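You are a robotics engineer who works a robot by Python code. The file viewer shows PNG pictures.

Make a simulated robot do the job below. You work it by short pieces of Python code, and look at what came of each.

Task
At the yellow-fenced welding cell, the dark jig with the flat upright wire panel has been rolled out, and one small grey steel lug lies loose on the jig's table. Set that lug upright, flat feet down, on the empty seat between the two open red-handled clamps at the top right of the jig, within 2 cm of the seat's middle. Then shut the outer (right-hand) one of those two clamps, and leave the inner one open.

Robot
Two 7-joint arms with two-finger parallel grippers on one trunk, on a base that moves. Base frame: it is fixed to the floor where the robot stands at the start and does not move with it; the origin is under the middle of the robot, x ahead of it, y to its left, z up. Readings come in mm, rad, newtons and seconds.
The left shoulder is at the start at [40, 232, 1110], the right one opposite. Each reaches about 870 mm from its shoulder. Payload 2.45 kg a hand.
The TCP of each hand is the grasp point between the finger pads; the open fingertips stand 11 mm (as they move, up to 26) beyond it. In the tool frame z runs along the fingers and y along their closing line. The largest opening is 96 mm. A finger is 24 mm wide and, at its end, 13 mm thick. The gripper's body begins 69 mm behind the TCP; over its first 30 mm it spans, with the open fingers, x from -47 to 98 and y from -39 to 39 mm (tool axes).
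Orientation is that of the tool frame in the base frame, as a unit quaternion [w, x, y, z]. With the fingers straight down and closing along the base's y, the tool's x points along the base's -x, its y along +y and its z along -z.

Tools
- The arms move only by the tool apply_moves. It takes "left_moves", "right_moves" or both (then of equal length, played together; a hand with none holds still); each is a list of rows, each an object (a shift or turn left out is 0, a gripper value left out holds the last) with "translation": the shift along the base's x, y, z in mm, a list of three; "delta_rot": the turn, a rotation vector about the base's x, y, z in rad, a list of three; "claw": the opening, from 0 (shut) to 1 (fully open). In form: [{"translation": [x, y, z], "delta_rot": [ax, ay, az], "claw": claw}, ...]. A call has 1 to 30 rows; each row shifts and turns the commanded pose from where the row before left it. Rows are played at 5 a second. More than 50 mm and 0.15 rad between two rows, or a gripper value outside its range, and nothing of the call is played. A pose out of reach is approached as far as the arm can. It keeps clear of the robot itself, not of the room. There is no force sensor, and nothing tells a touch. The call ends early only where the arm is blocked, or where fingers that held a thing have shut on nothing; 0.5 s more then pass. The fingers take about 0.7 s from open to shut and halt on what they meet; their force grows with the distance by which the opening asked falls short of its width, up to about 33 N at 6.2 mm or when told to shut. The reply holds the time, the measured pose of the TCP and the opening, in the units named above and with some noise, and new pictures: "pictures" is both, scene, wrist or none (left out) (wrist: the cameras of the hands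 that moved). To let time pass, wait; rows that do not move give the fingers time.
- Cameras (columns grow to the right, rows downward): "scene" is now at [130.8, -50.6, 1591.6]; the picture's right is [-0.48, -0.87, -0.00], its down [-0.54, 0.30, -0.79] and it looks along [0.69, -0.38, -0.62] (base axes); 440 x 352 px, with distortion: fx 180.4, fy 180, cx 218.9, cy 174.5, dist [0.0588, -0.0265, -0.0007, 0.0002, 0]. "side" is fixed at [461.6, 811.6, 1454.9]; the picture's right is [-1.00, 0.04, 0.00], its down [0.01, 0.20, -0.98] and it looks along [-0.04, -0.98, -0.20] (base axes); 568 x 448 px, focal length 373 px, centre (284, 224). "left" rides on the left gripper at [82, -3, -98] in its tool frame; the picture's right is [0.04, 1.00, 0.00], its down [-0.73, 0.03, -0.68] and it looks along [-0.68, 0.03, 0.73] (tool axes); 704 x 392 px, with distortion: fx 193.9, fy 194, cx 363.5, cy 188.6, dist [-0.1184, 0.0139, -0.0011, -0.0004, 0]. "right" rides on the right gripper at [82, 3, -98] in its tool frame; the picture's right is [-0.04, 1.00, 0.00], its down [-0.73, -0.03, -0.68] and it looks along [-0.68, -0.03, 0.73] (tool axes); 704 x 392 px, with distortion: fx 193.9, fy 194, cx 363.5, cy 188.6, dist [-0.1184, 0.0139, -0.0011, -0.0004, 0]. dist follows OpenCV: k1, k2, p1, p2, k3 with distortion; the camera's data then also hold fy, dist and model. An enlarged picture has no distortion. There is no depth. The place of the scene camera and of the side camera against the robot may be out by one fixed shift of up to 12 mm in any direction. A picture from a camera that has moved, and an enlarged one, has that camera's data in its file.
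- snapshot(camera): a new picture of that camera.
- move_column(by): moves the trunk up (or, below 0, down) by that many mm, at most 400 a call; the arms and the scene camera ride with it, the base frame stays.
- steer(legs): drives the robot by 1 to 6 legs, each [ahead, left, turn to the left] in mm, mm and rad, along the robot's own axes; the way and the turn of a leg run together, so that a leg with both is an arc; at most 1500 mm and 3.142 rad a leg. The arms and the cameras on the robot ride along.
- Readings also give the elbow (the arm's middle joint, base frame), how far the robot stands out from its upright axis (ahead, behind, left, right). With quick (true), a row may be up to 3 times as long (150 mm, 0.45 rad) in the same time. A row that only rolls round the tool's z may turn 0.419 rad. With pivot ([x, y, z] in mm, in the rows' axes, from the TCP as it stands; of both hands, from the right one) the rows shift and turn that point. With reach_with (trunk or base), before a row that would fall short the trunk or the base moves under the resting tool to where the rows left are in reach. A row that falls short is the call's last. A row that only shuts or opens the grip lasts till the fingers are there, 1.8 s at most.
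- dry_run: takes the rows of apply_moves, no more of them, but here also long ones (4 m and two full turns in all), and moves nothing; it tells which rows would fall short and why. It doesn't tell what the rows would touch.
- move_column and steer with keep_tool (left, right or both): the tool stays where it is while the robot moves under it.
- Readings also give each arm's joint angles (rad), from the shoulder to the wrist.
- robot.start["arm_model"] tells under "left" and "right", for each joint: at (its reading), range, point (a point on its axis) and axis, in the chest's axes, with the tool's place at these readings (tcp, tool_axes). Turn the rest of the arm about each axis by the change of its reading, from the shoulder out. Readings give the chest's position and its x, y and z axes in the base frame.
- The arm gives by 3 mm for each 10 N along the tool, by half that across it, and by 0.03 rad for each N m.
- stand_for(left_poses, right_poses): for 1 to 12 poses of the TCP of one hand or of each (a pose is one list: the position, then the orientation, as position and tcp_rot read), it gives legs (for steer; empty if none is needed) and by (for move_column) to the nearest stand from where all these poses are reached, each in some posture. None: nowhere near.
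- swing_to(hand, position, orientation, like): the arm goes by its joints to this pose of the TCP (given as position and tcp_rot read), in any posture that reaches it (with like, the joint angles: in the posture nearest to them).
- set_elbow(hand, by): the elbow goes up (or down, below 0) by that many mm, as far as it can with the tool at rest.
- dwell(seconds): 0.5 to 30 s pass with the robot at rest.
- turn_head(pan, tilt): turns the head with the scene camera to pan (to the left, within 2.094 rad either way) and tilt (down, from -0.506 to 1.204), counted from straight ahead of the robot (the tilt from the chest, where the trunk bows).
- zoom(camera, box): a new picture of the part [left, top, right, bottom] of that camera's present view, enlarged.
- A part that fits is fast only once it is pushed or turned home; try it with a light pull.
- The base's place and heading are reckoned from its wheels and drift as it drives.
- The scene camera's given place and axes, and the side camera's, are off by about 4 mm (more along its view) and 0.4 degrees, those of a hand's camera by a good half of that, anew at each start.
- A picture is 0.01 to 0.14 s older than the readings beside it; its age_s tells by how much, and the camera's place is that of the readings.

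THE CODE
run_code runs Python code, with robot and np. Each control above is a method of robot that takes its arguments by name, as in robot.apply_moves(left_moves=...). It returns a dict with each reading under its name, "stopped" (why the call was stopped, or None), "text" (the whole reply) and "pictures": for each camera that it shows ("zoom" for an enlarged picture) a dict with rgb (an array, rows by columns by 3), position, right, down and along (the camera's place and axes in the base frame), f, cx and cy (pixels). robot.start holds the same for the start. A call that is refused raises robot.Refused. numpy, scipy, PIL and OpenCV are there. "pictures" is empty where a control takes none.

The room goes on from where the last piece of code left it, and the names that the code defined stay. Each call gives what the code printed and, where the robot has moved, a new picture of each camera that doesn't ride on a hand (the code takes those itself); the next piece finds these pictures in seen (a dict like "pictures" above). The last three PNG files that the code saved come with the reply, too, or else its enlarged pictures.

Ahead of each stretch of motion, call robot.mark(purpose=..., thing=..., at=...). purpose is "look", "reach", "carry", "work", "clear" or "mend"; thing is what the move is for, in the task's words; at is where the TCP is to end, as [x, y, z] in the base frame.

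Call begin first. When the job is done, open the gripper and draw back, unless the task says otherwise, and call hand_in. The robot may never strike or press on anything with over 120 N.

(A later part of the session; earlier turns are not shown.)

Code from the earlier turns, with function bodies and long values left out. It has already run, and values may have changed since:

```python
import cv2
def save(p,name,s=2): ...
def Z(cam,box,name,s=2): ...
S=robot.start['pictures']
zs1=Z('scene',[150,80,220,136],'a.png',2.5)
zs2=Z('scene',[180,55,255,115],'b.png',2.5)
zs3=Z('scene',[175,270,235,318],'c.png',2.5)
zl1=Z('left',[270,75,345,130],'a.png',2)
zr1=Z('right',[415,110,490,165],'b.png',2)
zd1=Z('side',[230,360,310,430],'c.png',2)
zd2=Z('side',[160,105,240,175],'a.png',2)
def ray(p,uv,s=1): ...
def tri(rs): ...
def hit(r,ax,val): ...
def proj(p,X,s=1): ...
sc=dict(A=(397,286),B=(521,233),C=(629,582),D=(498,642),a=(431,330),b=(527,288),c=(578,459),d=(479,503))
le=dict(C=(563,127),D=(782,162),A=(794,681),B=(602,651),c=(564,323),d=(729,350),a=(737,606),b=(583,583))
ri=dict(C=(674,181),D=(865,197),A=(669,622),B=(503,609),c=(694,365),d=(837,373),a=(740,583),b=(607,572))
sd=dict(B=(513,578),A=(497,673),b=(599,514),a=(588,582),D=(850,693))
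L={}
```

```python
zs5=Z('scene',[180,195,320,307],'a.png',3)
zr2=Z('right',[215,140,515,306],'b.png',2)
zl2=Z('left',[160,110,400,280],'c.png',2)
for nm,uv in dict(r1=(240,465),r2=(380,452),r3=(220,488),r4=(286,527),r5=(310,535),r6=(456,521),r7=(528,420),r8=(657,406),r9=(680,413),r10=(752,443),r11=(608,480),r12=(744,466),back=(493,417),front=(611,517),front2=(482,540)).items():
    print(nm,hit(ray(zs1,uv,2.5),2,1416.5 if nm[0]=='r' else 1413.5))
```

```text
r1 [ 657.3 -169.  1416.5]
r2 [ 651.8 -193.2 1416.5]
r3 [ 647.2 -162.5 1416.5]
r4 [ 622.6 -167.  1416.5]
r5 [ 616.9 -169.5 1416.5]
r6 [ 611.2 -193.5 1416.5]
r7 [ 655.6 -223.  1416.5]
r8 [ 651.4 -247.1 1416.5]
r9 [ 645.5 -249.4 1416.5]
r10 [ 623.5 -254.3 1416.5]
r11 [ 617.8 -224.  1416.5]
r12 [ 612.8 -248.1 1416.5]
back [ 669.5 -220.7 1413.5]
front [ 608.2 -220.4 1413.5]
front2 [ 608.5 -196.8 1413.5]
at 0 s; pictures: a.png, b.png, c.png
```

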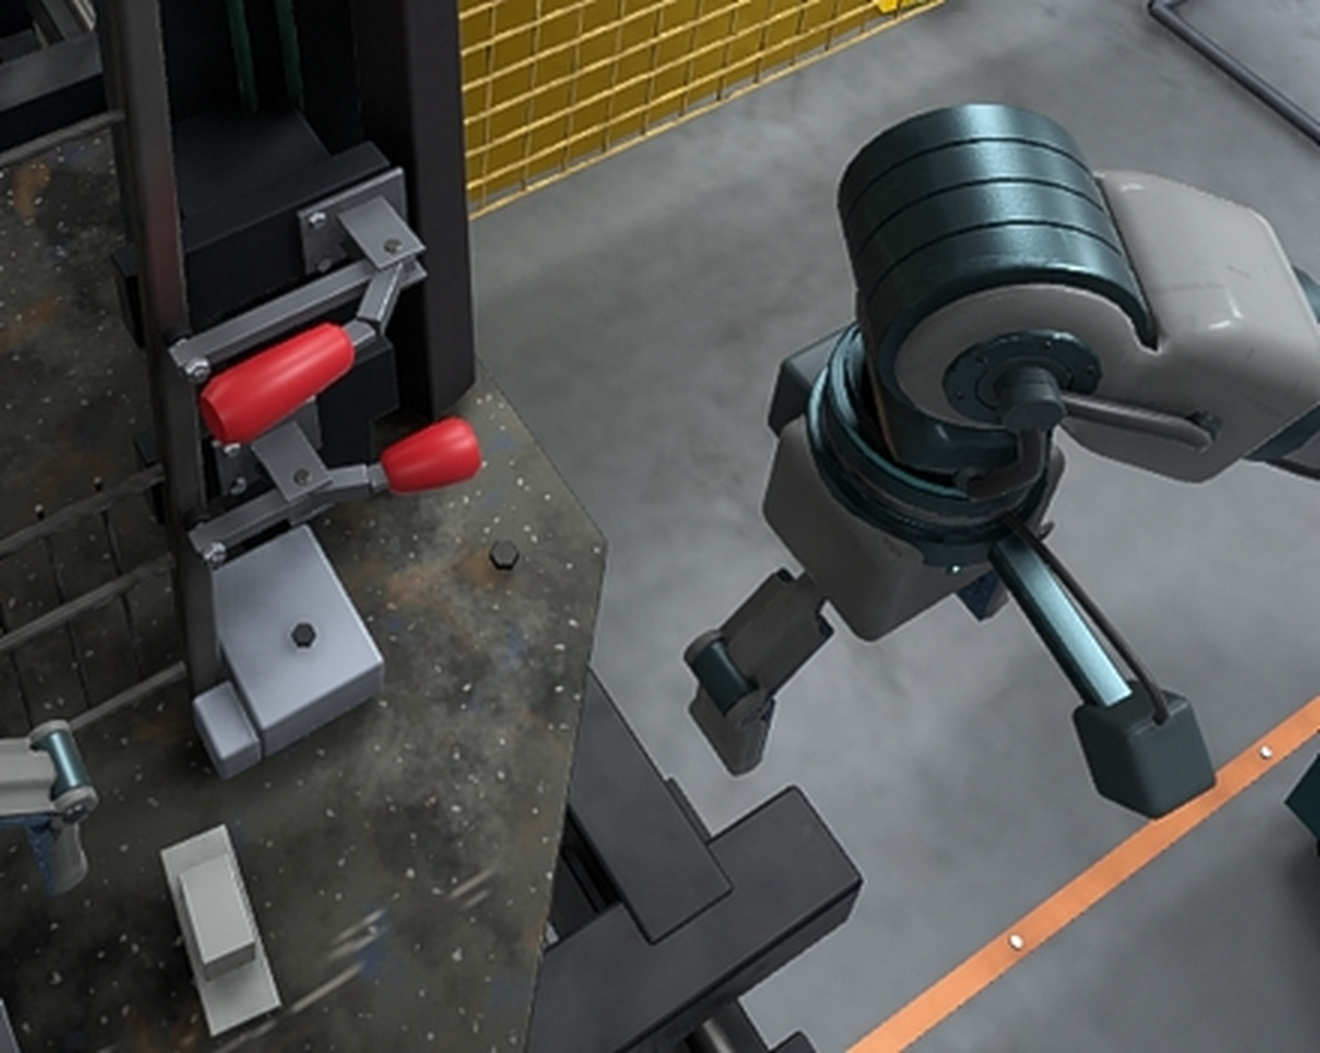

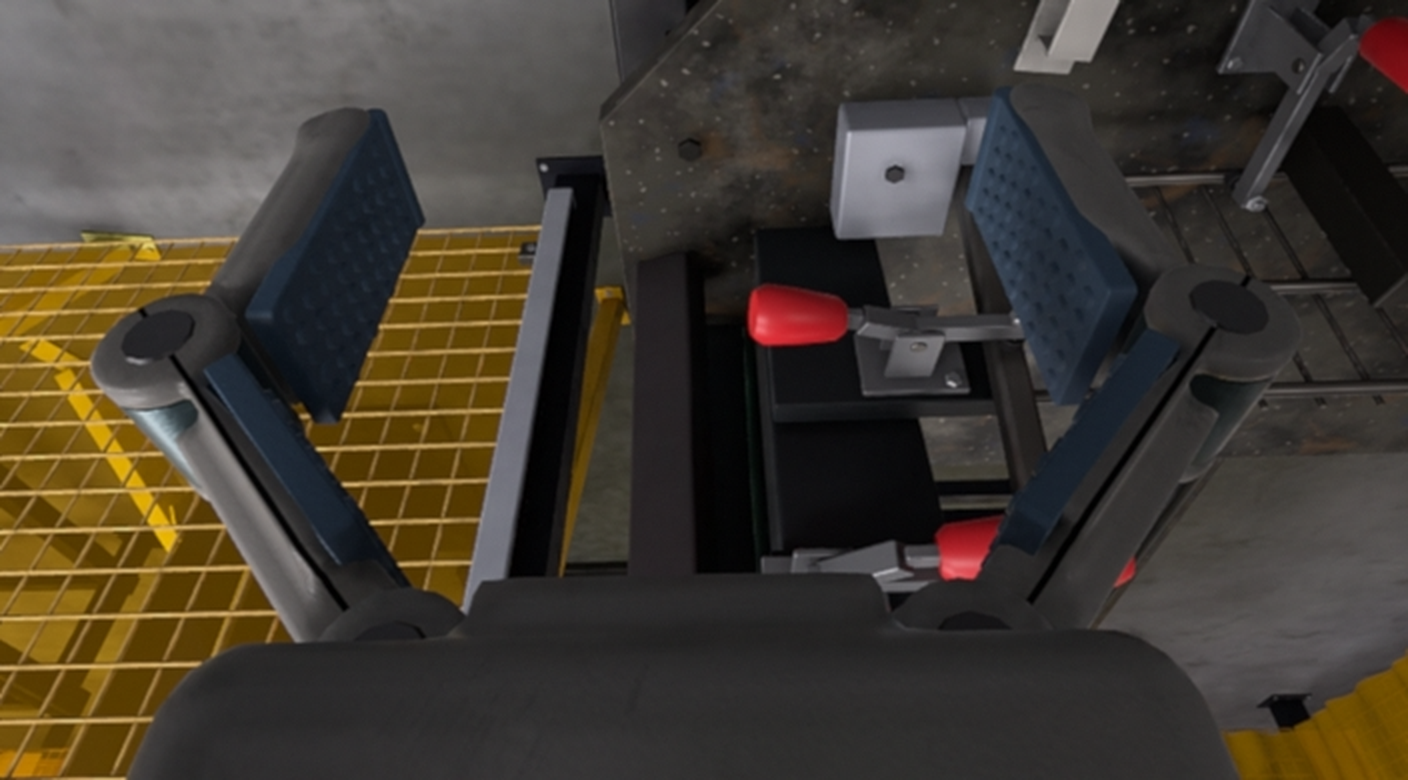

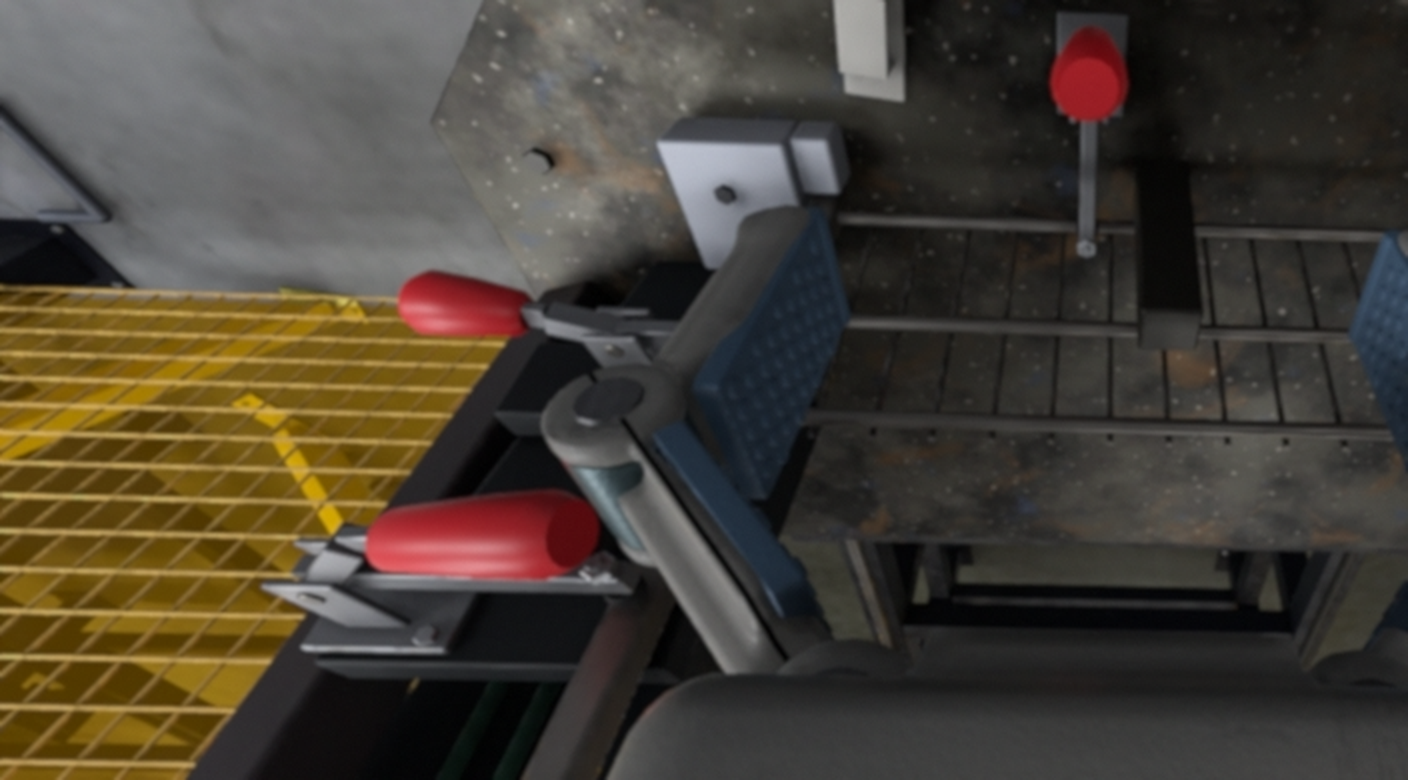

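```python
from scipy.spatial.transform import Rotation as Rot, Slerp
print('block bolt',tri([ray(zr2,(895,173),2),ray(zl2,(724,194),2)]), tri([ray(zs5,(303,633),3),ray(zd1,(317,269),2)]))
print('block corner',tri([ray(zr2,(849,106),2),ray(zl2,(658,142),2)]))
print('low handle',tri([ray(zr2,(755,315),2),ray(zl2,(402,303),2)]))
print('up handle',tri([ray(zs5,(210,420),3),ray(zl2,(572,532),2)]))
print('table clamp handle top',tri([ray(S['right'],(1073,318),2),ray(zl2,(1090,88),2)]))
print('post',tri([ray(S['right'],(1046,168),2),ray(S['left'],(606,33),2)]))
def Rtool(head,pitch,up=True,roll=0):
    h=np.radians(head);p=np.radians(pitch)
    z=np.array([np.cos(h)*np.cos(p),np.sin(h)*np.cos(p),-np.sin(p)])
    x=np.array([np.cos(h)*np.sin(p),np.sin(h)*np.sin(p),np.cos(p)])
    if not up:x=-x
    return Rot.from_matrix(np.c_[x,np.cross(z,x),z])*Rot.from_rotvec([0,0,np.radians(roll)])
def Q(q): return Rot.from_quat([q[1],q[2],q[3],q[0]])
def toQ(R): q=R.as_quat(); return [float(q[3]),float(q[0]),float(q[1]),float(q[2])]
def rows_from(poses,p0,R0):
    rows=[]
    for p,R,*c in poses:
        r=dict(translation=[float(a) for a in np.array(p)-p0],delta_rot=[float(a) for a in (R*R0.inv()).as_rotvec()])
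        if c and c[0] is not None:r['claw']=float(c[0])
        rows.append(r);p0=np.array(p,float);R0=R
    return rows
st=robot.start
p0=np.array(st['right_position']);R0=Q(st['right_tcp_rot'])
# finger pad corners in the tool frame
def toolray(r,p,R): return R.inv().apply(r[0]-p),R.inv().apply(r[1])
for uv in [(384,110),(425,220),(272,318),(338,420)]: print(hit(toolray(ray(zr2,uv,2),p0,R0),1,-48))
for uv in [(996,90),(966,203),(1112,288),(1061,402)]: print(hit(toolray(ray(zr2,uv,2),p0,R0),1,48))
for pit in (35,45):
    Rg=Rtool(83,pit);Rp=Rtool(0,pit)
    poses=[([430,-200,800],Rg),([438,-146,730],Rg),([430,-180,830],Rg),([470,-230,1200],Rtool(40,pit)),([560,-210,1480],Rp),([622,-210,1445],Rp)]
    r=robot.dry_run(right_moves=rows_from(poses,p0,R0));print(pit,r['text'])
```

```text
block bolt (array([ 524.6, -221.5,  732.4]), [2.4, 2.4]) (array([ 520.3, -226.3,  741.8]), [6.6, 6.6])
block corner (array([ 493. , -250.9,  720. ]), [4.7, 4.7])
low handle (array([ 512.2, -310.9,  849.3]), [2.2, 2.2])
up handle (array([ 515.5, -186.6,  955.1]), [1.4, 1.4])
table clamp handle top (array([414.3, -18.3, 825.9]), [0.4, 0.4])
post (array([293.1, -91.2, 802.6]), [0.3, 0.3])
[ 15.5 -48.    3.3]
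[ -7.5 -48.    3.4]
[ 16.9 -48.  -39.2]
[ -4.2 -48.  -38.8]
[10.3 48.  10.9]
[-14.3  48.   11.2]
[ 13.3  48.  -34.9]
[ -8.9  48.  -35.4]
35 every row is in reach
45 every row is in reach
at 0 s; pictures: scene, side
```

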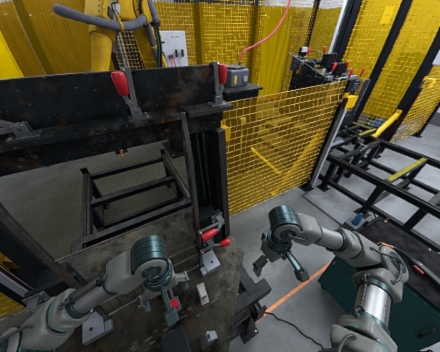

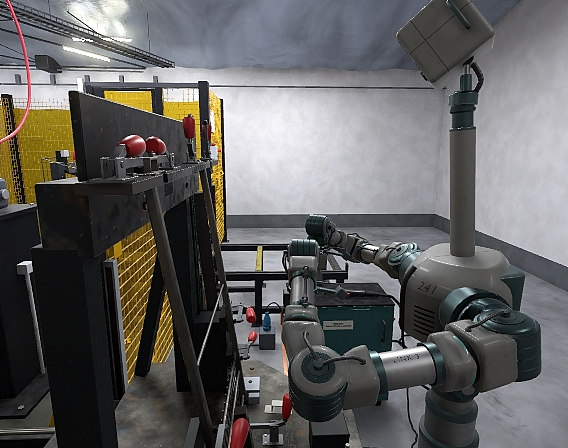

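```python
from scipy.optimize import least_squares
AM=st['arm_model']['right']
def fk(q,cp=None,ca=None):
    cp=np.array(st['chest position']) if cp is None else np.array(cp)
    C=np.array(st['chest axes'] if ca is None else ca).T
    R=np.eye(3);t=np.zeros(3);pts=[]
    for i in range(7):
        a=np.array(AM['axis'][i]);p=np.array(AM['point'][i])
        pts.append(cp+C@(R@p+t))
        Ri=Rot.from_rotvec(a/np.linalg.norm(a)*(q[i]-AM['at'][i])).as_matrix()
        t=t+R@(p-Ri@p);R=R@Ri
    return cp+C@(R@np.array(AM['tcp'])+t),Rot.from_matrix(C@R@np.array(AM['tool_axes']).T),np.array(pts)
rg=np.array(AM['range'])
def ik(p,R,q0,**k):
    q0=np.clip(q0,rg[:,0]+1e-3,rg[:,1]-1e-3)
    def f(q):
        P,RR,_=fk(q,**k);return np.r_[P-p,200*(RR*R.inv()).as_rotvec(),2*(q-q0),0.5*(q-rg.mean(1))/(rg[:,1]-rg[:,0])]
    s=least_squares(f,q0,bounds=(rg[:,0],rg[:,1]));return s.x,np.linalg.norm(s.fun[:6])
def sim(poses,p0,R0,q,**k):
    for p,R,*_ in poses:
        p=np.array(p,float)
        for t in np.linspace(0,1,7)[1:]:
            q,e=ik(p0+(p-p0)*t,Rot.from_rotvec((R*R0.inv()).as_rotvec()*t)*R0,q,**k)
        pts=fk(q,**k)[2];print(p,np.round(q,2).tolist(),round(e,1),'elbow',pts[3],'wrist',pts[5])
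        p0,R0=p,R
    return q
q0=np.array(st['right_joint angles'])
print(fk(q0)[0])
for pit in (35,45):
    Rg=Rtool(83,pit);Rp=Rtool(0,pit)
    poses=[([420,-220,810],Rg),([438,-146,730],Rg),([430,-180,830],Rg),([470,-230,1200],Rtool(40,pit)),([560,-210,1480],Rp),([622,-210,1445],Rp)]
    sim(poses,p0,R0,q0);print()
```

```text
[ 305.3 -327.7 1001.1]
[ 420. -220.  810.] [0.39, 1.1, -0.55, 1.91, -1.21, 1.02, -1.18] 0.0 elbow [ 115.3 -528.9  954.4] wrist [ 399.5 -387.9  928.6]
[ 438. -146.  730.] [0.45, 0.85, -0.72, 1.77, -1.42, 0.94, -1.16] 0.0 elbow [ 146.5 -475.2  891.8] wrist [ 417.4 -313.9  848.6]
[ 430. -180.  830.] [0.51, 1.03, -0.62, 1.96, -1.3, 1.01, -1.02] 0.0 elbow [ 139.7 -516.7  945.3] wrist [ 409.4 -347.9  948.6]
[ 470. -230. 1200.] [1.41, 1.07, -0.51, 2.1, -1.54, 1.43, 0.3] 0.0 elbow [ 219.5 -524.5 1090.3] wrist [ 340.4 -338.7 1318.6]
[ 560. -210. 1480.] [2.33, 0.38, -0.94, 1.05, -2.08, 1.85, 0.51] 0.0 elbow [ 287.7 -336.4 1325.4] wrist [ 390.9 -209.9 1598.6]
[ 622. -210. 1445.] [2.25, 0.36, -0.98, 0.96, -2.12, 1.71, 0.46] 0.0 elbow [ 306.5 -327.  1306.4] wrist [ 452.9 -209.9 1563.6]

[ 420. -220.  810.] [0.47, 1.08, -0.57, 1.97, -1.42, 1.11, -0.97] 0.0 elbow [ 128.  -526.3  956. ] wrist [ 402.3 -364.9  956.2]
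[ 438. -146.  730.] [0.51, 0.84, -0.74, 1.83, -1.65, 1.04, -0.94] 0.0 elbow [ 159.  -471.7  894.4] wrist [ 420.3 -290.9  876.2]
[ 430. -180.  830.] [0.58, 1.0, -0.64, 2.01, -1.5, 1.14, -0.82] 0.0 elbow [ 155.6 -510.4  945. ] wrist [ 412.3 -324.9  976.2]
[ 470. -230. 1200.] [1.51, 0.95, -0.55, 2.01, -1.53, 1.68, 0.32] 0.0 elbow [ 254.4 -500.7 1102.9] wrist [ 358.2 -323.8 1346.2]
[ 560. -210. 1480.] [2.41, 0.26, -0.98, 0.74, -2.05, 1.92, 0.38] 0.0 elbow [ 276.1 -296.1 1352.6] wrist [ 414.  -209.9 1626.1]
[ 622. -210. 1445.] [2.35, 0.21, -1.02, 0.58, -2.08, 1.77, 0.3] 0.0 elbow [ 293.4 -276.5 1339.2] wrist [ 476.1 -210.  1591.2]
at 0 s; pictures: none, as the robot has not moved
```

```python
from scipy.interpolate import CubicSpline
cur=dict(p=p0.copy(),R=R0,c=1.0,r=st)
def ease(n,ramp=0.25):
    t=(np.arange(n)+0.5)/n; v=np.minimum(1,np.minimum(t,1-t)/ramp+0.15); s=np.cumsum(v); return s/s[-1]
def bez(P,t):
    P=[np.array(p,float) for p in P]
    while len(P)>1:P=[a+(b-a)*t for a,b in zip(P[:-1],P[1:])]
    return P[0]
def path(ctrl,R1,n,claw=None):
    rv=(R1*cur['R'].inv()).as_rotvec();out=[]
    for s in ease(n):
        out.append((bez([cur['p']]+ctrl,s),Rot.from_rotvec(rv*s)*cur['R'],None if claw is None else cur['c']+(claw-cur['c'])*min(1,s*1.3)))
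    return out
def chk(poses):
    rows=rows_from(poses,cur['p'],cur['R'])
    print('n',len(rows),'max step',max(np.linalg.norm(r['translation']) for r in rows),max(np.linalg.norm(r['delta_rot']) for r in rows))
    return rows
def play(poses):
    rows=chk(poses)
    r=robot.apply_moves(right_moves=rows)
    cur['p']=np.array(poses[-1][0],float);cur['R']=poses[-1][1];cur['r']=r
    for x in rows:
        if 'claw' in x: cur['c']=x['claw']
    print(r['text']);print('stopped',r['stopped'],'err',np.array(r['right_position'])-cur['p'],np.degrees((Q(r['right_tcp_rot'])*cur['R'].inv()).as_rotvec()))
    return r
print([hit(toolray(ray(zr2,uv,2),p0,R0),0,15) for uv in [(160,335),(1228,305),(92,365),(1300,335)]])
PIT=40
Rg=Rtool(83.1,PIT);zt=Rg.apply([0,0,1]);hd=np.array([np.cos(np.radians(83.1)),np.sin(np.radians(83.1)),0])
G=np.array([439.2,-132.4,702])+5*hd+[0,0,12.2]-24.5*zt
PG=G-65*zt
print(G,PG)
robot.mark(purpose='reach',thing='small grey steel lug',at=G.tolist())
r1=play(path([PG-90*zt+[-15,0,0],PG],Rg,19,claw=58/96))
v1=robot.snapshot(camera='right')['pictures']['right'];save(v1,'a.png',2)
zr3=Z('right',[270,90,460,250],'b.png',2)
```

```text
[array([ 15. , -61.6, -39.6]), array([ 15. ,  58.4, -39.3]), array([ 15. , -67.2, -43.7]), array([ 15. ,  63.8, -43.7])]
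[ 437.5 -146.1  729.9] [ 431.6 -195.5  771.7]
n 19 max step 23.682440834594846 0.1188986017820463
time_s: 5.1
left_position: [383.8, -14.9, 998.3]
left_tcp_rot: [0.0, 0.0, 1.0, -0.001]
left_width: 95.9
left_joint angles: [1.517, 0.206, -1.121, 1.92, 1.567, -2.012, 1.679]
left_elbow: [380.2, 274.1, 1070.6]
right_position: [430.0, -195.0, 773.7]
right_tcp_rot: [-0.28, 0.679, 0.601, 0.316]
right_width: 57.4
right_joint angles: [0.511, 1.037, -0.724, 1.897, -1.377, 0.972, -1.068]
right_elbow: [137.3, -517.6, 945.9]
right joints allow a turn about the tool's z of: [4.189, -1.92]
trunk travel left (down, up): [-279.0, 288.0]
robot x, y, heading: [-0.3, -1.1, 0.002]
stands out: [477.0, 276.0, 342.0, 600.0]
chest position: [24.6, -1.0, 1110.8]
chest axes: [[0.9951, 0.0002, -0.0988], [0.0, 1.0, 0.0021], [0.0988, -0.0021, 0.9951]]
head pan, tilt: [-0.506, 0.663]
stopped None err [-1.6  0.5  2. ] [-0.1  0.  -0.1]
at 5 s; pictures: scene, side, a.png, b.png
```

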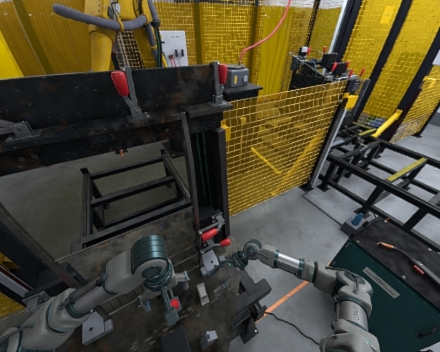

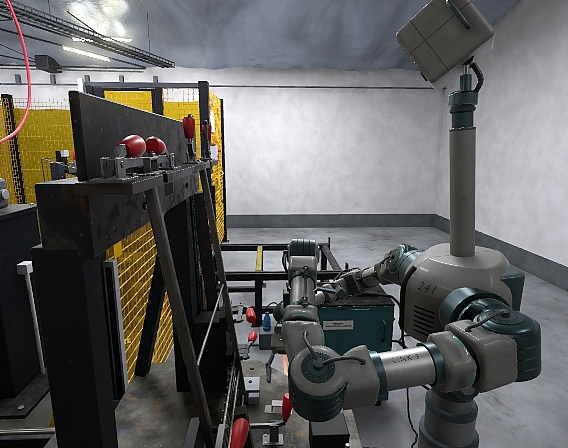

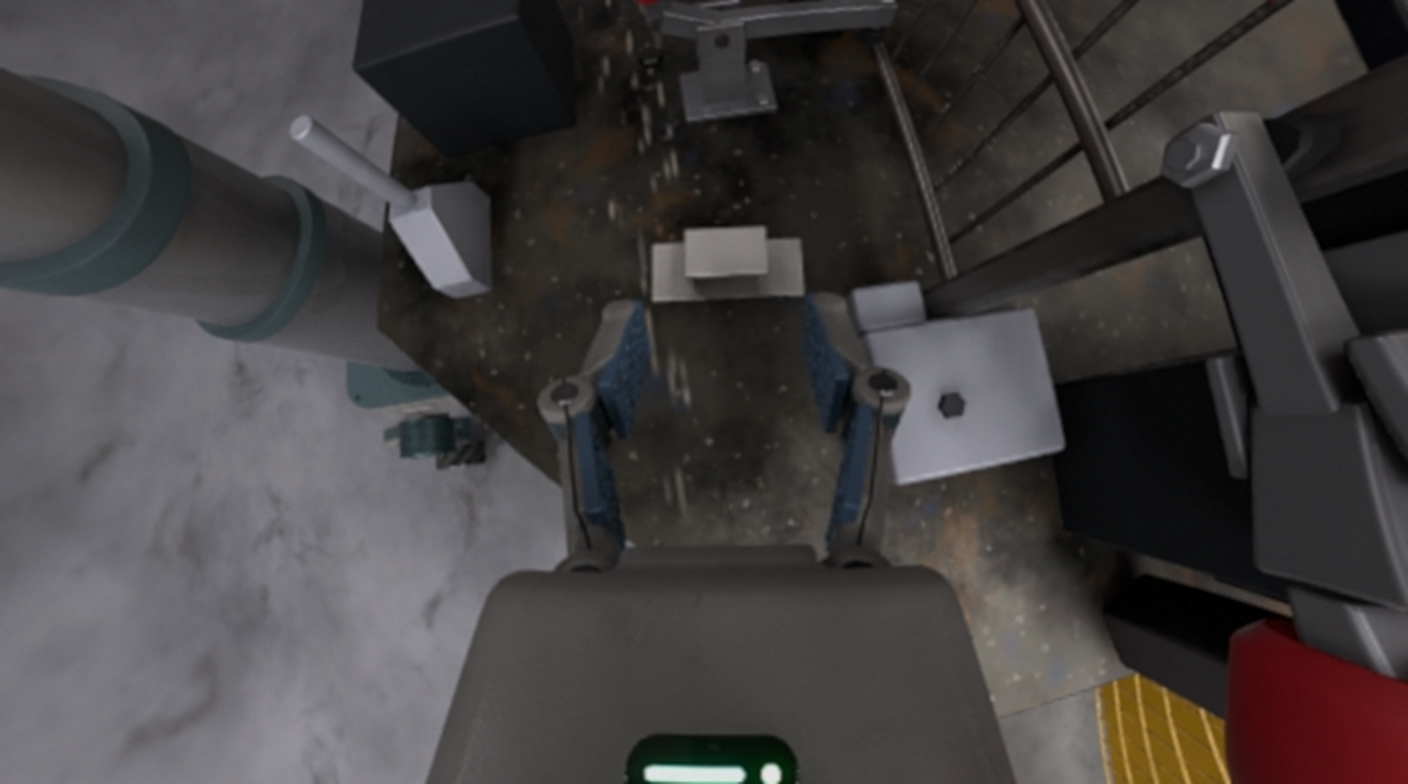

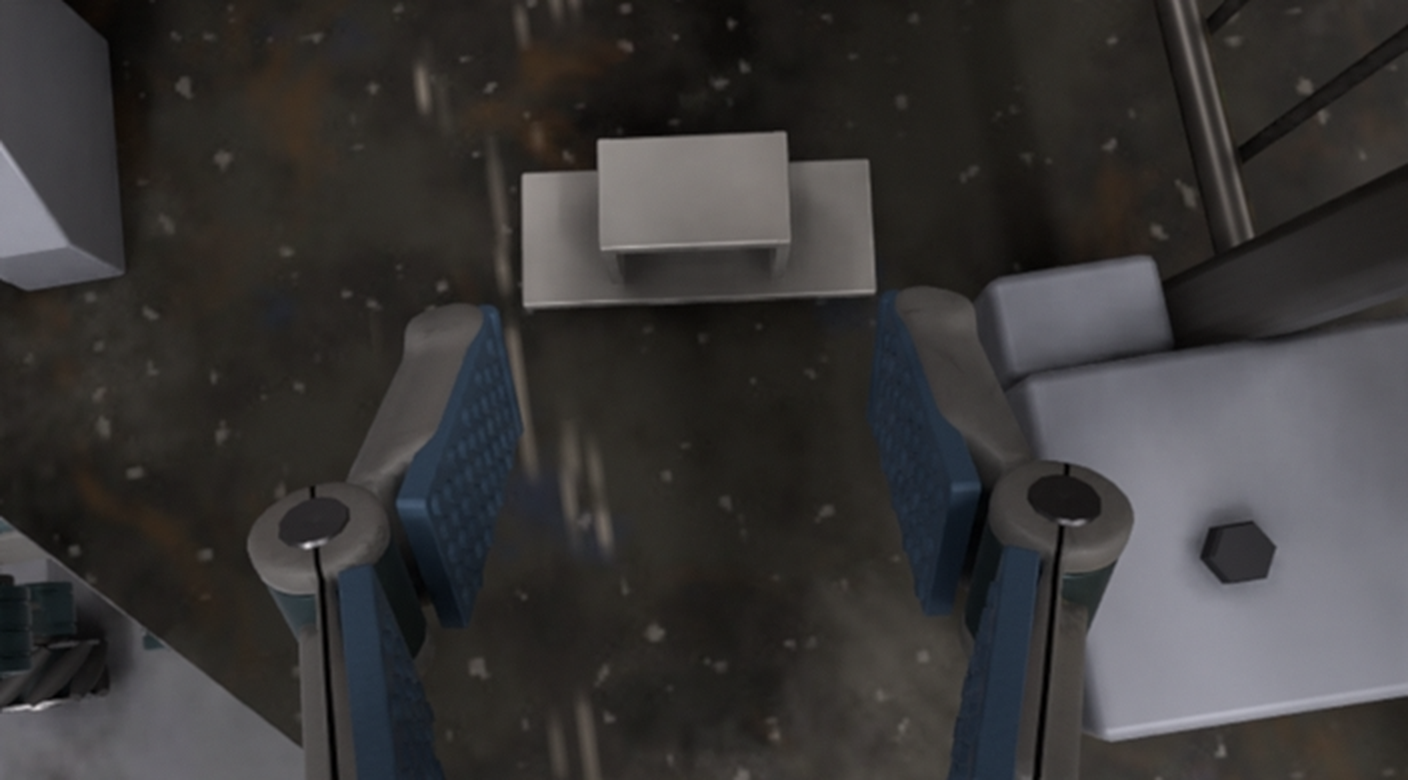

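```python
OBS=[]  # (cam, pic, scale, name, uv)
def add(cam,p,s,d):
    for k,uv in d.items(): OBS.append((cam,p,s,k,np.array(uv,float)))
add('scene',zs3,2.5,sc);add('left',zl1,2,le);add('right',zr1,2,ri);add('side',zd1,2,sd)
add('right',zr3,2,dict(D=(522,174),A=(868,159),B=(875,291),C=(524,304),d=(598,140),a=(786,132),b=(790,240),c=(601,247),bolt=(1243,552)))
add('right',zr2,2,dict(bolt=(895,173),tb=(689,149)));add('left',zl2,2,dict(bolt=(724,194),tb=(537,160)))
add('scene',zs5,3,dict(bolt=(303,633),tb=(504,553)));add('side',zd1,2,dict(bolt=(317,269),tb=(338,98)))
add('scene',zs2,2.5,dict(piv=(576,634),pad=(441,150),ht=(622,143),pc=(779,722),b1=(490,716),b2=(432,682)))
add('side',zd2,2,dict(piv=(707,621),pad=(632,232),ht=(657,244),pc=(803,700),b1=(704,676),b2=(592,676)))
FING=[(zr2,2,p0,R0,(384,110),(996,90),95.9,'t',11),(zr2,2,p0,R0,(425,220),(966,203),95.9,'b',11)]
p1=np.array(r1['right_position']);R1=Q(r1['right_tcp_rot'])
FING+=[(zr3,2,p1,R1,(497,309),(883,293),57.4,'t',None),(zr3,2,p1,R1,(523,428),(868,414),57.4,'b',None)]
CAMS=['scene','side','left','right']
def corr(cam,p,x):
    i=CAMS.index(cam);c=x[6*i:6*i+6]
    M=np.c_[p['right'],p['down'],p['along']]
    q=dict(p);q['position']=p['position']+M@c[:3]+(x[24:27] if i<2 else 0)
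    M2=M@Rot.from_rotvec(c[3:]/1000).as_matrix();q['right'],q['down'],q['along']=M2.T
    return q
def BA(extra=None):
    names=sorted({o[3] for o in OBS});idx={k:27+3*i for i,k in enumerate(names)}
    x0=np.zeros(27+3*len(names))
    for k in names:x0[idx[k]:idx[k]+3]=tri([ray(o[1],o[4],o[2]) for o in OBS if o[3]==k])[0]
    def f(x):
        res=[];cache={}
        for cam,p,s,k,uv in OBS:
            if id(p) not in cache:cache[id(p)]=corr(cam,p,x)
            q=cache[id(p)];X=x[idx[k]:idx[k]+3];o,d=ray(q,uv,s)
            res+=list(np.cross(X-o,d)/(0.4+0.001*np.linalg.norm(X-o)))
        xs=[]
        for p,s,P,R,u1,u2,w,t,zz in FING:
            q=corr('right',p,x)
            ra=toolray(ray(q,u1,s),P,R);rb=toolray(ray(q,u2,s),P,R)
            xx=11.5 if t=='t' else -11.5
            a=hit(ra,0,xx);b=hit(rb,0,xx)
            res+=[(a[1]+b[1])/0.6,(b[1]-a[1]-w)/1.5,(a[2]-b[2])/0.7]
            if zz:res+=[(a[2]-zz)/2]
        for i in range(4):
            g=1 if i<2 else 0.55
            res+=list(x[6*i:6*i+6]/(np.array([2.5,2.5,4,4.5,4.5,4.5])*g))
        res+=list(x[24:27]/6)
        P={k:x[idx[k]:idx[k]+3] for k in names}
        if extra:res+=extra(P)
        return np.array(res)
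    s=least_squares(f,x0);cov=np.linalg.inv(s.jac.T@s.jac);sg=np.sqrt(np.diag(cov))
    print('cost',s.cost,len(s.fun));print(s.x[:24].reshape(4,6),s.x[24:27])
    P={k:s.x[idx[k]:idx[k]+3] for k in names}
    for k in names:print(k,P[k],sg[idx[k]:idx[k]+3])
    return s.x[:27],P
CX,P=BA()
for p,s,Pp,R,u1,u2,w,t,zz in FING:
    q=corr('right',p,CX);print([hit(toolray(ray(q,u,s),Pp,R),0,11.5 if t=='t' else -11.5) for u in (u1,u2)])
for a,b in ['AB','CD','AD','BC','ab','cd','ad','bc']: print(a,b,np.linalg.norm(P[a]-P[b]),np.degrees(np.arctan2(*(P[a]-P[b])[[1,0]])))
print(np.mean([P[k] for k in 'ABCD'],0),np.mean([P[k] for k in 'abcd'],0))
q=corr('right',zr3,CX)
for uv in [(992,285),(1012,375),(1025,383),(1100,735)]:print(hit(ray(q,uv,2),2,728))
```

```text
cost 16.389651706752872 215
[[-0.5 -0.6  2.9  3.3 -1.6  1.9]
 [ 0.9  0.6 -0.9 -3.2  3.4 -2.5]
 [-1.8  1.1 -0.9 -1.  -2.2 -2. ]
 [ 1.6 -2.1  3.4  2.3 -0.8  0. ]] [ 2.8  2.  -4.3]
A [ 478.9 -123.9  702.2] [0.6 0.9 1.6]
B [ 475.  -155.   702.5] [0.7 0.8 1.7]
C [ 396.6 -145.6  702.1] [0.5 0.8 1.6]
D [ 400.1 -114.6  702.2] [0.5 0.9 1.4]
a [ 458.  -125.4  723.3] [0.6 0.9 1.5]
b [ 455.2 -148.6  723.5] [0.6 0.8 1.5]
b1 [ 632.6 -305.  1415.5] [3.6 3.8 3.1]
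b2 [ 658.1 -304.6 1415.7] [3.7 3.8 3.1]
bolt [ 522.7 -222.8  735.5] [1.  0.7 1.8]
c [ 417.3 -144.   723.3] [0.5 0.8 1.5]
d [ 419.9 -120.8  723. ] [0.5 0.9 1.4]
ht [ 645.4 -342.4 1512.9] [4.1 4.5 3.2]
pad [ 644.9 -303.7 1514. ] [4.  4.2 3.2]
pc [ 618.5 -366.2 1408.5] [3.7 4.2 3.1]
piv [ 634.8 -326.4 1427.9] [3.7 4.  3.1]
tb [ 522.9 -342.4  704.6] [1.2 1.  2.1]
[array([ 11.5, -49.1,  12.5]), array([11.5, 48.3, 12.3])]
[array([-11.5, -48.4,  11.3]), array([-11.5,  47.8,  11.6])]
[array([ 11.5, -27.8,  17.1]), array([11.5, 28.3, 17.9])]
[array([-11.5, -28. ,  17.9]), array([-11.5,  28.4,  18.8])]
A B 31.357700190217567 82.8755765906307
C D 31.208313857850136 -96.3288016413174
A D 79.38954091377232 -6.726309690862028
B C 78.95617359341362 -6.834164371129934
a b 23.316528242096858 82.90257014669588
c d 23.327666535133137 -96.29177559809101
a d 38.42723353999516 -6.922935007974421
b c 38.098970078037595 -6.908878403190008
[ 437.7 -134.8  702.3] [ 437.6 -134.7  723.3]
[ 491.7 -165.6  728. ]
[ 492.2 -183.7  728. ]
[ 494.3 -185.6  728. ]
[ 495.1 -251.8  728. ]
at 5 s; pictures: none, as the robot has not moved
```

```python
LC=np.array([437.6,-134.7,702.3])
G=LC+8*hd+[0,0,12.7]-20*zt
cur['p']=np.array(r1['right_position'])
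robot.mark(purpose='reach',thing='small grey steel lug',at=G.tolist())
ps=path([G],Rg,7)
ps+=[(G,Rg,0.0)]
r2=play(ps)
zr4=Z('right',[270,90,460,250],'a.png',2)
zl4=Z('left',[250,65,345,140],'b.png',2)
zd4=Z('side',[230,360,310,430],'c.png',2)
```

```text
n 8 max step 11.994025721840245 8.326672684688673e-17
time_s: 7.9
left_position: [383.4, -15.1, 997.9]
left_tcp_rot: [0.0, 0.0, 1.0, -0.001]
left_width: 95.9
left_joint angles: [1.515, 0.204, -1.122, 1.918, 1.566, -2.012, 1.681]
left_elbow: [380.6, 276.3, 1072.1]
right_position: [435.9, -143.4, 728.1]
right_tcp_rot: [-0.281, 0.678, 0.601, 0.317]
right_width: 38.8
right_joint angles: [0.529, 0.878, -0.813, 1.82, -1.52, 0.923, -1.028]
right_elbow: [155.9, -482.0, 901.5]
right joints allow a turn about the tool's z of: [4.014, -1.92]
trunk travel left (down, up): [-279.0, 288.0]
robot x, y, heading: [-0.3, -1.1, 0.002]
stands out: [475.0, 276.0, 342.0, 566.0]
chest position: [23.3, -2.0, 1110.5]
chest axes: [[0.9951, 0.0002, -0.0984], [0.0, 1.0, 0.0016], [0.0984, -0.0015, 0.9951]]
head pan, tilt: [-0.506, 0.663]
stopped None err [-0.8 -1.4  0.2] [ 0.1 -0.   0. ]
at 8 s; pictures: scene, side, a.png, b.png, c.png
```

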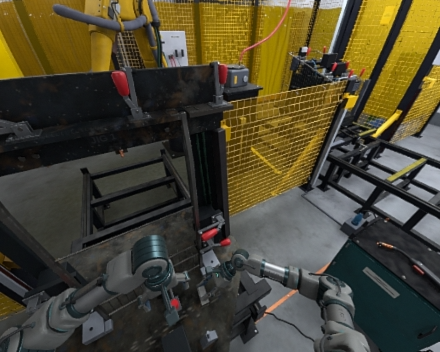

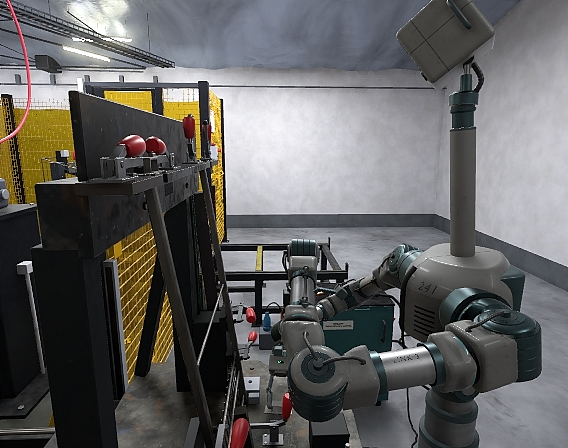

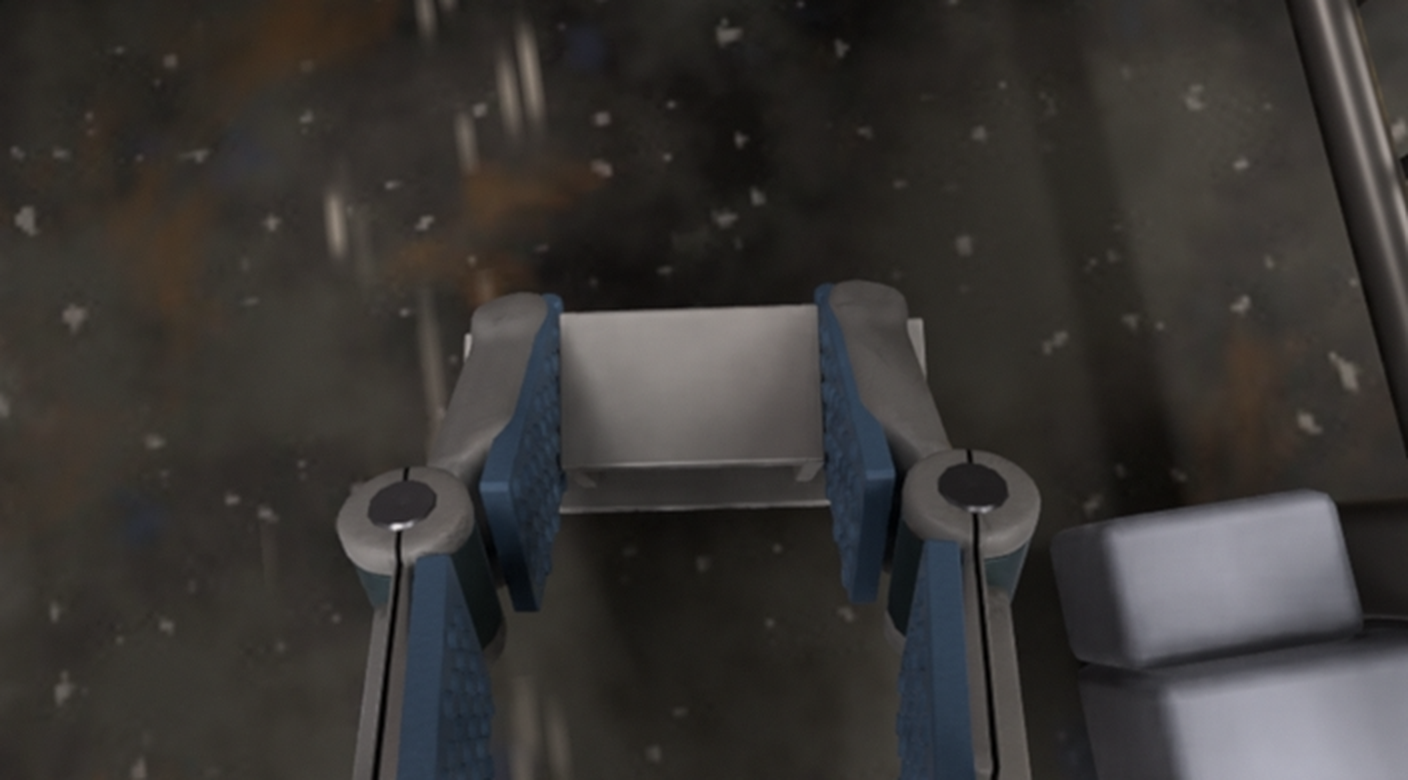

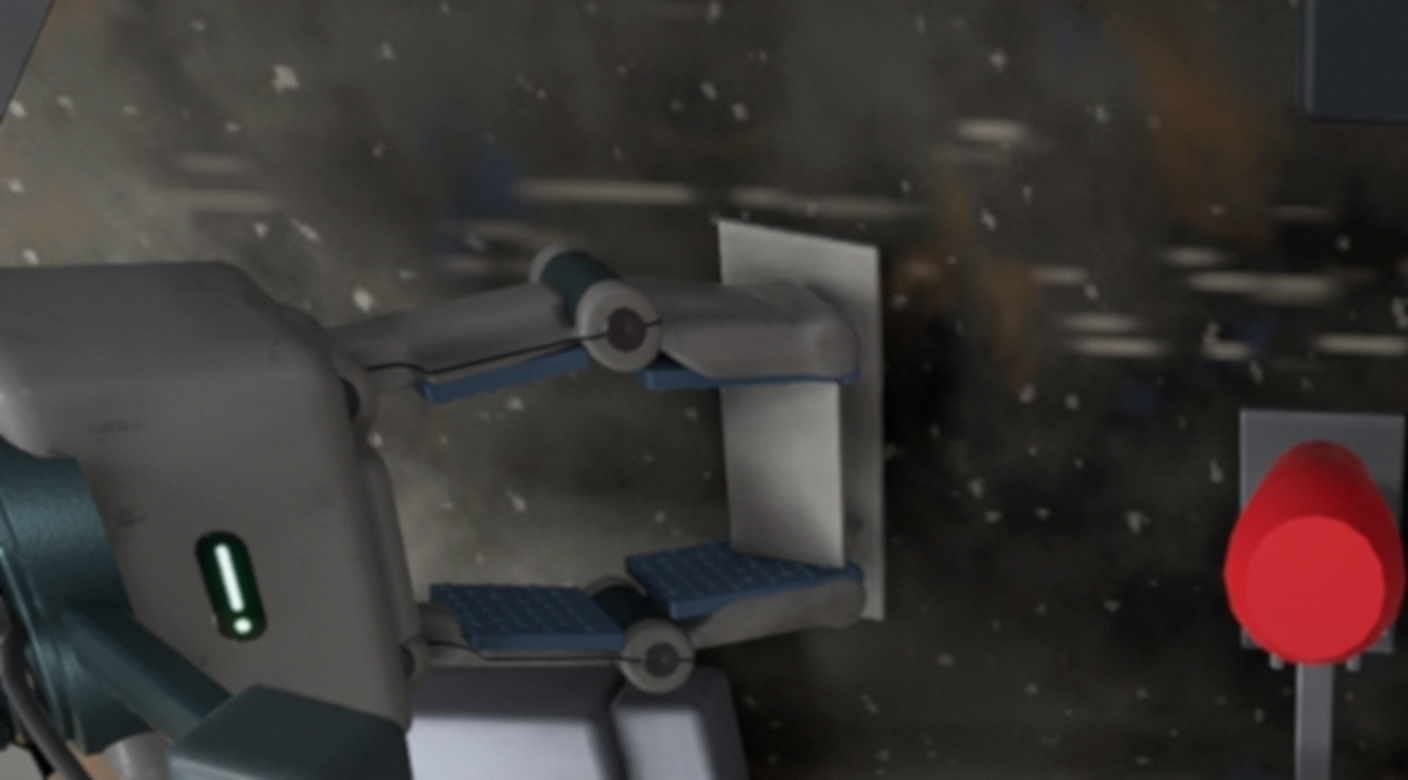

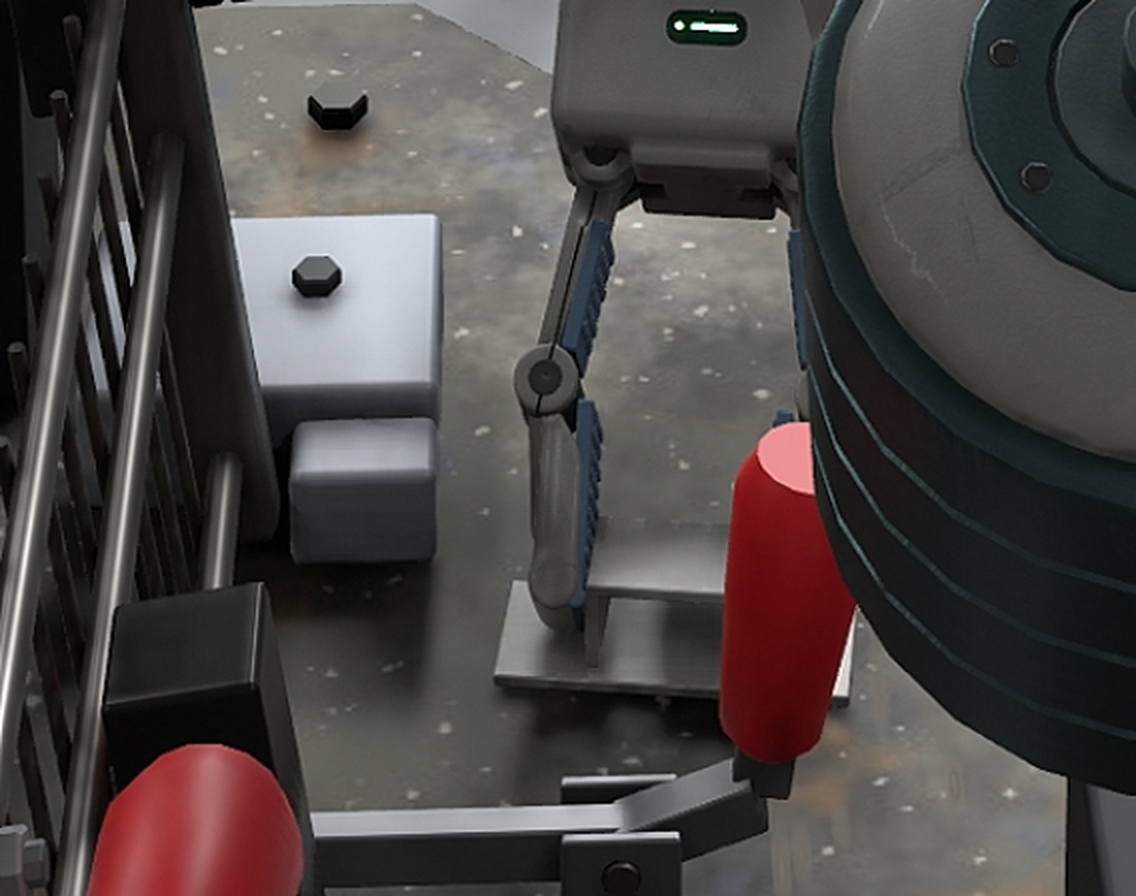

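```python
q=corr('scene',zs1,CX)
RB=dict(r1=(240,465),r2=(380,452),r3=(220,488),r4=(286,527),r5=(310,535),r6=(456,521),r7=(528,420),r8=(657,406),r9=(680,413),r10=(752,443),r11=(608,480),r12=(744,466))
E={k:hit(ray(q,uv,2.5),2,1411.5) for k,uv in RB.items()}
print(np.mean(list(E.values()),0),[hit(ray(q,uv,2.5),2,1408.5) for uv in [(493,417),(611,517),(482,540),(1090,427),(10,620)]])
Rp=Rtool(0,PIT)
PP=np.array([562,-206,1475.])
carry=path([[430,-170,830],[360,-330,950],[440,-240,1250],[470,-215,1490],PP],Rp,28)
rows=chk(carry)
for p_,R_,_ in carry:print(p_)
more=[([632,-206,1437],Rp),([570,-230,1490],Rtool(0,30)),([580,-375,1505],Rtool(0,15)),([635,-375,1505],Rtool(0,15)),([635,-255,1470],Rtool(0,15))]
print(robot.dry_run(right_moves=rows)['text'])
print(robot.dry_run(right_moves=rows_from(carry[1::2]+more,cur['p'],cur['R']))['text'])
sim(carry[3::4]+more,cur['p'],cur['R'],np.array(r2['right_joint angles']));
```

```text
[ 644.4 -208.2 1411.5] [array([ 680. , -220.8, 1408.5]), array([ 617.5, -220.2, 1408.5]), array([ 617.9, -196.4, 1408.5]), array([ 618.5, -317.7, 1408.5]), array([ 620.9, -116.4, 1408.5])]
n 28 max step 46.08247371279626 0.06321656450094079
[ 436.3 -143.4  732.8]
[ 435.5 -146.3  741. ]
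[ 433.9 -151.2  752.8]
[ 431.4 -158.7  768.3]
[ 427.9 -168.9  788.4]
[ 423.5 -181.9  813.8]
[ 419.1 -195.9  843.4]
[ 415.5 -209.1  875.6]
[ 413.  -220.9  910.6]
[ 411.7 -231.   948.1]
[ 412.  -238.8  988.1]
[ 413.7 -244.5 1030.2]
[ 417.  -247.9 1073.9]
[ 421.8 -249.2 1118.8]
[ 428.  -248.5 1164.3]
[ 435.6 -246.2 1209.7]
[ 444.3 -242.5 1254.3]
[ 454.2 -238.  1297.2]
[ 465.  -232.8 1337.7]
[ 476.9 -227.4 1374.7]
[ 489.7 -222.1 1407.4]
[ 503.5 -217.3 1434.8]
[ 517.4 -213.3 1454.8]
[ 530.2 -210.5 1466.8]
[ 541.4 -208.6 1473. ]
[ 550.6 -207.3 1475.3]
[ 557.6 -206.4 1475.5]
[ 562. -206. 1475.]
every row is in reach
every row is in reach
[ 431.4 -158.7  768.3] [0.51, 0.99, -0.78, 1.95, -1.55, 0.86, -0.85] 0.0 elbow [ 143.9 -505.7  930.1] wrist [ 395.3 -312.6  901.2]
[ 415.5 -209.1  875.6] [0.5, 1.31, -0.63, 2.24, -1.54, 0.74, -0.46] 0.0 elbow [ 103.9 -558.2 1023. ] wrist [ 344.5 -350.3 1008.5]
[ 413.7 -244.5 1030.2] [0.71, 1.53, -0.41, 2.37, -1.42, 0.87, -0.03] 0.0 elbow [  77.4 -573.5 1106.1] wrist [ 309.6 -363.4 1163.1]
[ 435.6 -246.2 1209.7] [1.49, 1.09, -0.48, 2.15, -1.5, 1.6, 0.44] 0.0 elbow [ 214.7 -528.  1106. ] wrist [ 304.9 -335.3 1342.6]
[ 476.9 -227.4 1374.7] [2.05, 0.7, -0.72, 1.65, -1.72, 1.93, 0.56] 0.0 elbow [ 287.  -437.3 1233.4] wrist [ 328.1 -281.  1507.6]
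[ 530.2 -210.5 1466.8] [2.32, 0.43, -0.91, 1.12, -1.95, 1.93, 0.48] 0.0 elbow [ 283.8 -352.9 1321. ] wrist [ 373.  -227.8 1599.7]
[ 562. -206. 1475.] [2.37, 0.34, -0.99, 0.93, -2.03, 1.87, 0.47] 0.0 elbow [ 283.4 -321.2 1336.8] wrist [ 403.9 -205.9 1607.9]
[ 632. -206. 1437.] [2.29, 0.29, -1.03, 0.79, -2.07, 1.71, 0.4] 0.0 elbow [ 304.  -304.  1319.3] wrist [ 473.9 -205.9 1569.9]
[ 570. -230. 1490.] [2.33, 0.44, -0.99, 1.08, -2.07, 1.75, 0.49] 0.0 elbow [ 281.8 -355.1 1322. ] wrist [ 391.2 -229.9 1593.4]
[ 580. -375. 1505.] [2.24, 0.73, -0.91, 1.19, -2.09, 1.48, 0.3] 0.0 elbow [ 257.3 -443.  1273.2] wrist [ 380.5 -374.9 1558.6]
[ 635. -375. 1505.] [2.25, 0.62, -0.94, 0.95, -2.12, 1.35, 0.2] 0.0 elbow [ 275.7 -410.9 1285.8] wrist [ 435.5 -375.  1558.6]
[ 635. -255. 1470.] [2.17, 0.56, -1.0, 1.24, -2.22, 1.42, 0.53] 0.0 elbow [ 299.3 -391.6 1270.6] wrist [ 435.5 -254.9 1523.6]
at 8 s; pictures: scene, side
```

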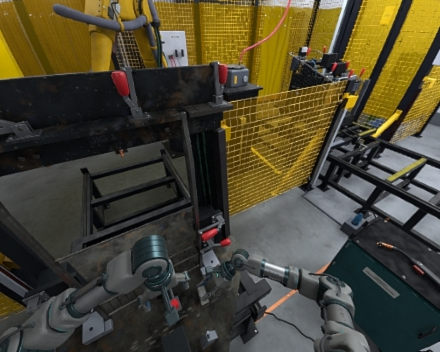

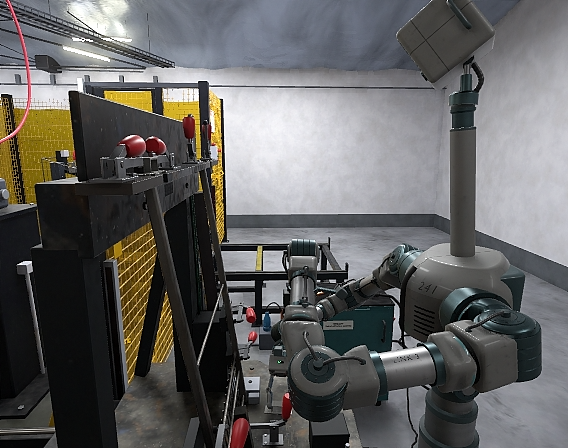

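```python
PP=np.array([570,-208,1473.])
carry=path([[430,-170,830],[360,-330,950],[440,-240,1250],[475,-215,1490],PP],Rp,29)
robot.mark(purpose='carry',thing='small grey steel lug to the empty seat',at=[636,-208,1437])
r3=play(carry)
v2=robot.snapshot(camera='right')['pictures']['right'];save(v2,'a.png',2)
zr5=Z('right',[270,90,460,250],'b.png',2)
zs6=Z('scene',[110,50,250,162],'c.png',3)
```

```text
n 29 max step 44.50306655035602 0.06102827864743404
time_s: 15.0
left_position: [383.8, -15.3, 997.8]
left_tcp_rot: [0.0, 0.0, 1.0, -0.001]
left_width: 95.9
left_joint angles: [1.517, 0.201, -1.121, 1.918, 1.566, -2.014, 1.682]
left_elbow: [380.6, 275.0, 1073.2]
right_position: [568.1, -207.1, 1471.2]
right_tcp_rot: [0.002, 0.906, 0.0, 0.422]
right_width: 38.8
right_joint angles: [2.443, 0.374, -1.187, 0.929, -1.861, 1.792, 0.504]
right_elbow: [264.5, -331.2, 1352.7]
right joints allow a turn about the tool's z of: [2.618, -3.491]
trunk travel left (down, up): [-279.0, 288.0]
robot x, y, heading: [-0.3, -1.1, 0.002]
stands out: [596.0, 276.0, 342.0, 411.0]
chest position: [25.0, -0.6, 1110.8]
chest axes: [[0.9951, 0.0001, -0.0994], [0.0, 1.0, 0.0011], [0.0994, -0.0011, 0.9951]]
head pan, tilt: [-0.506, 0.663]
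stopped None err [-1.9  0.9 -1.8] [-0.2  0.  -0.1]
at 15 s; pictures: scene, side, a.png, b.png, c.png
```

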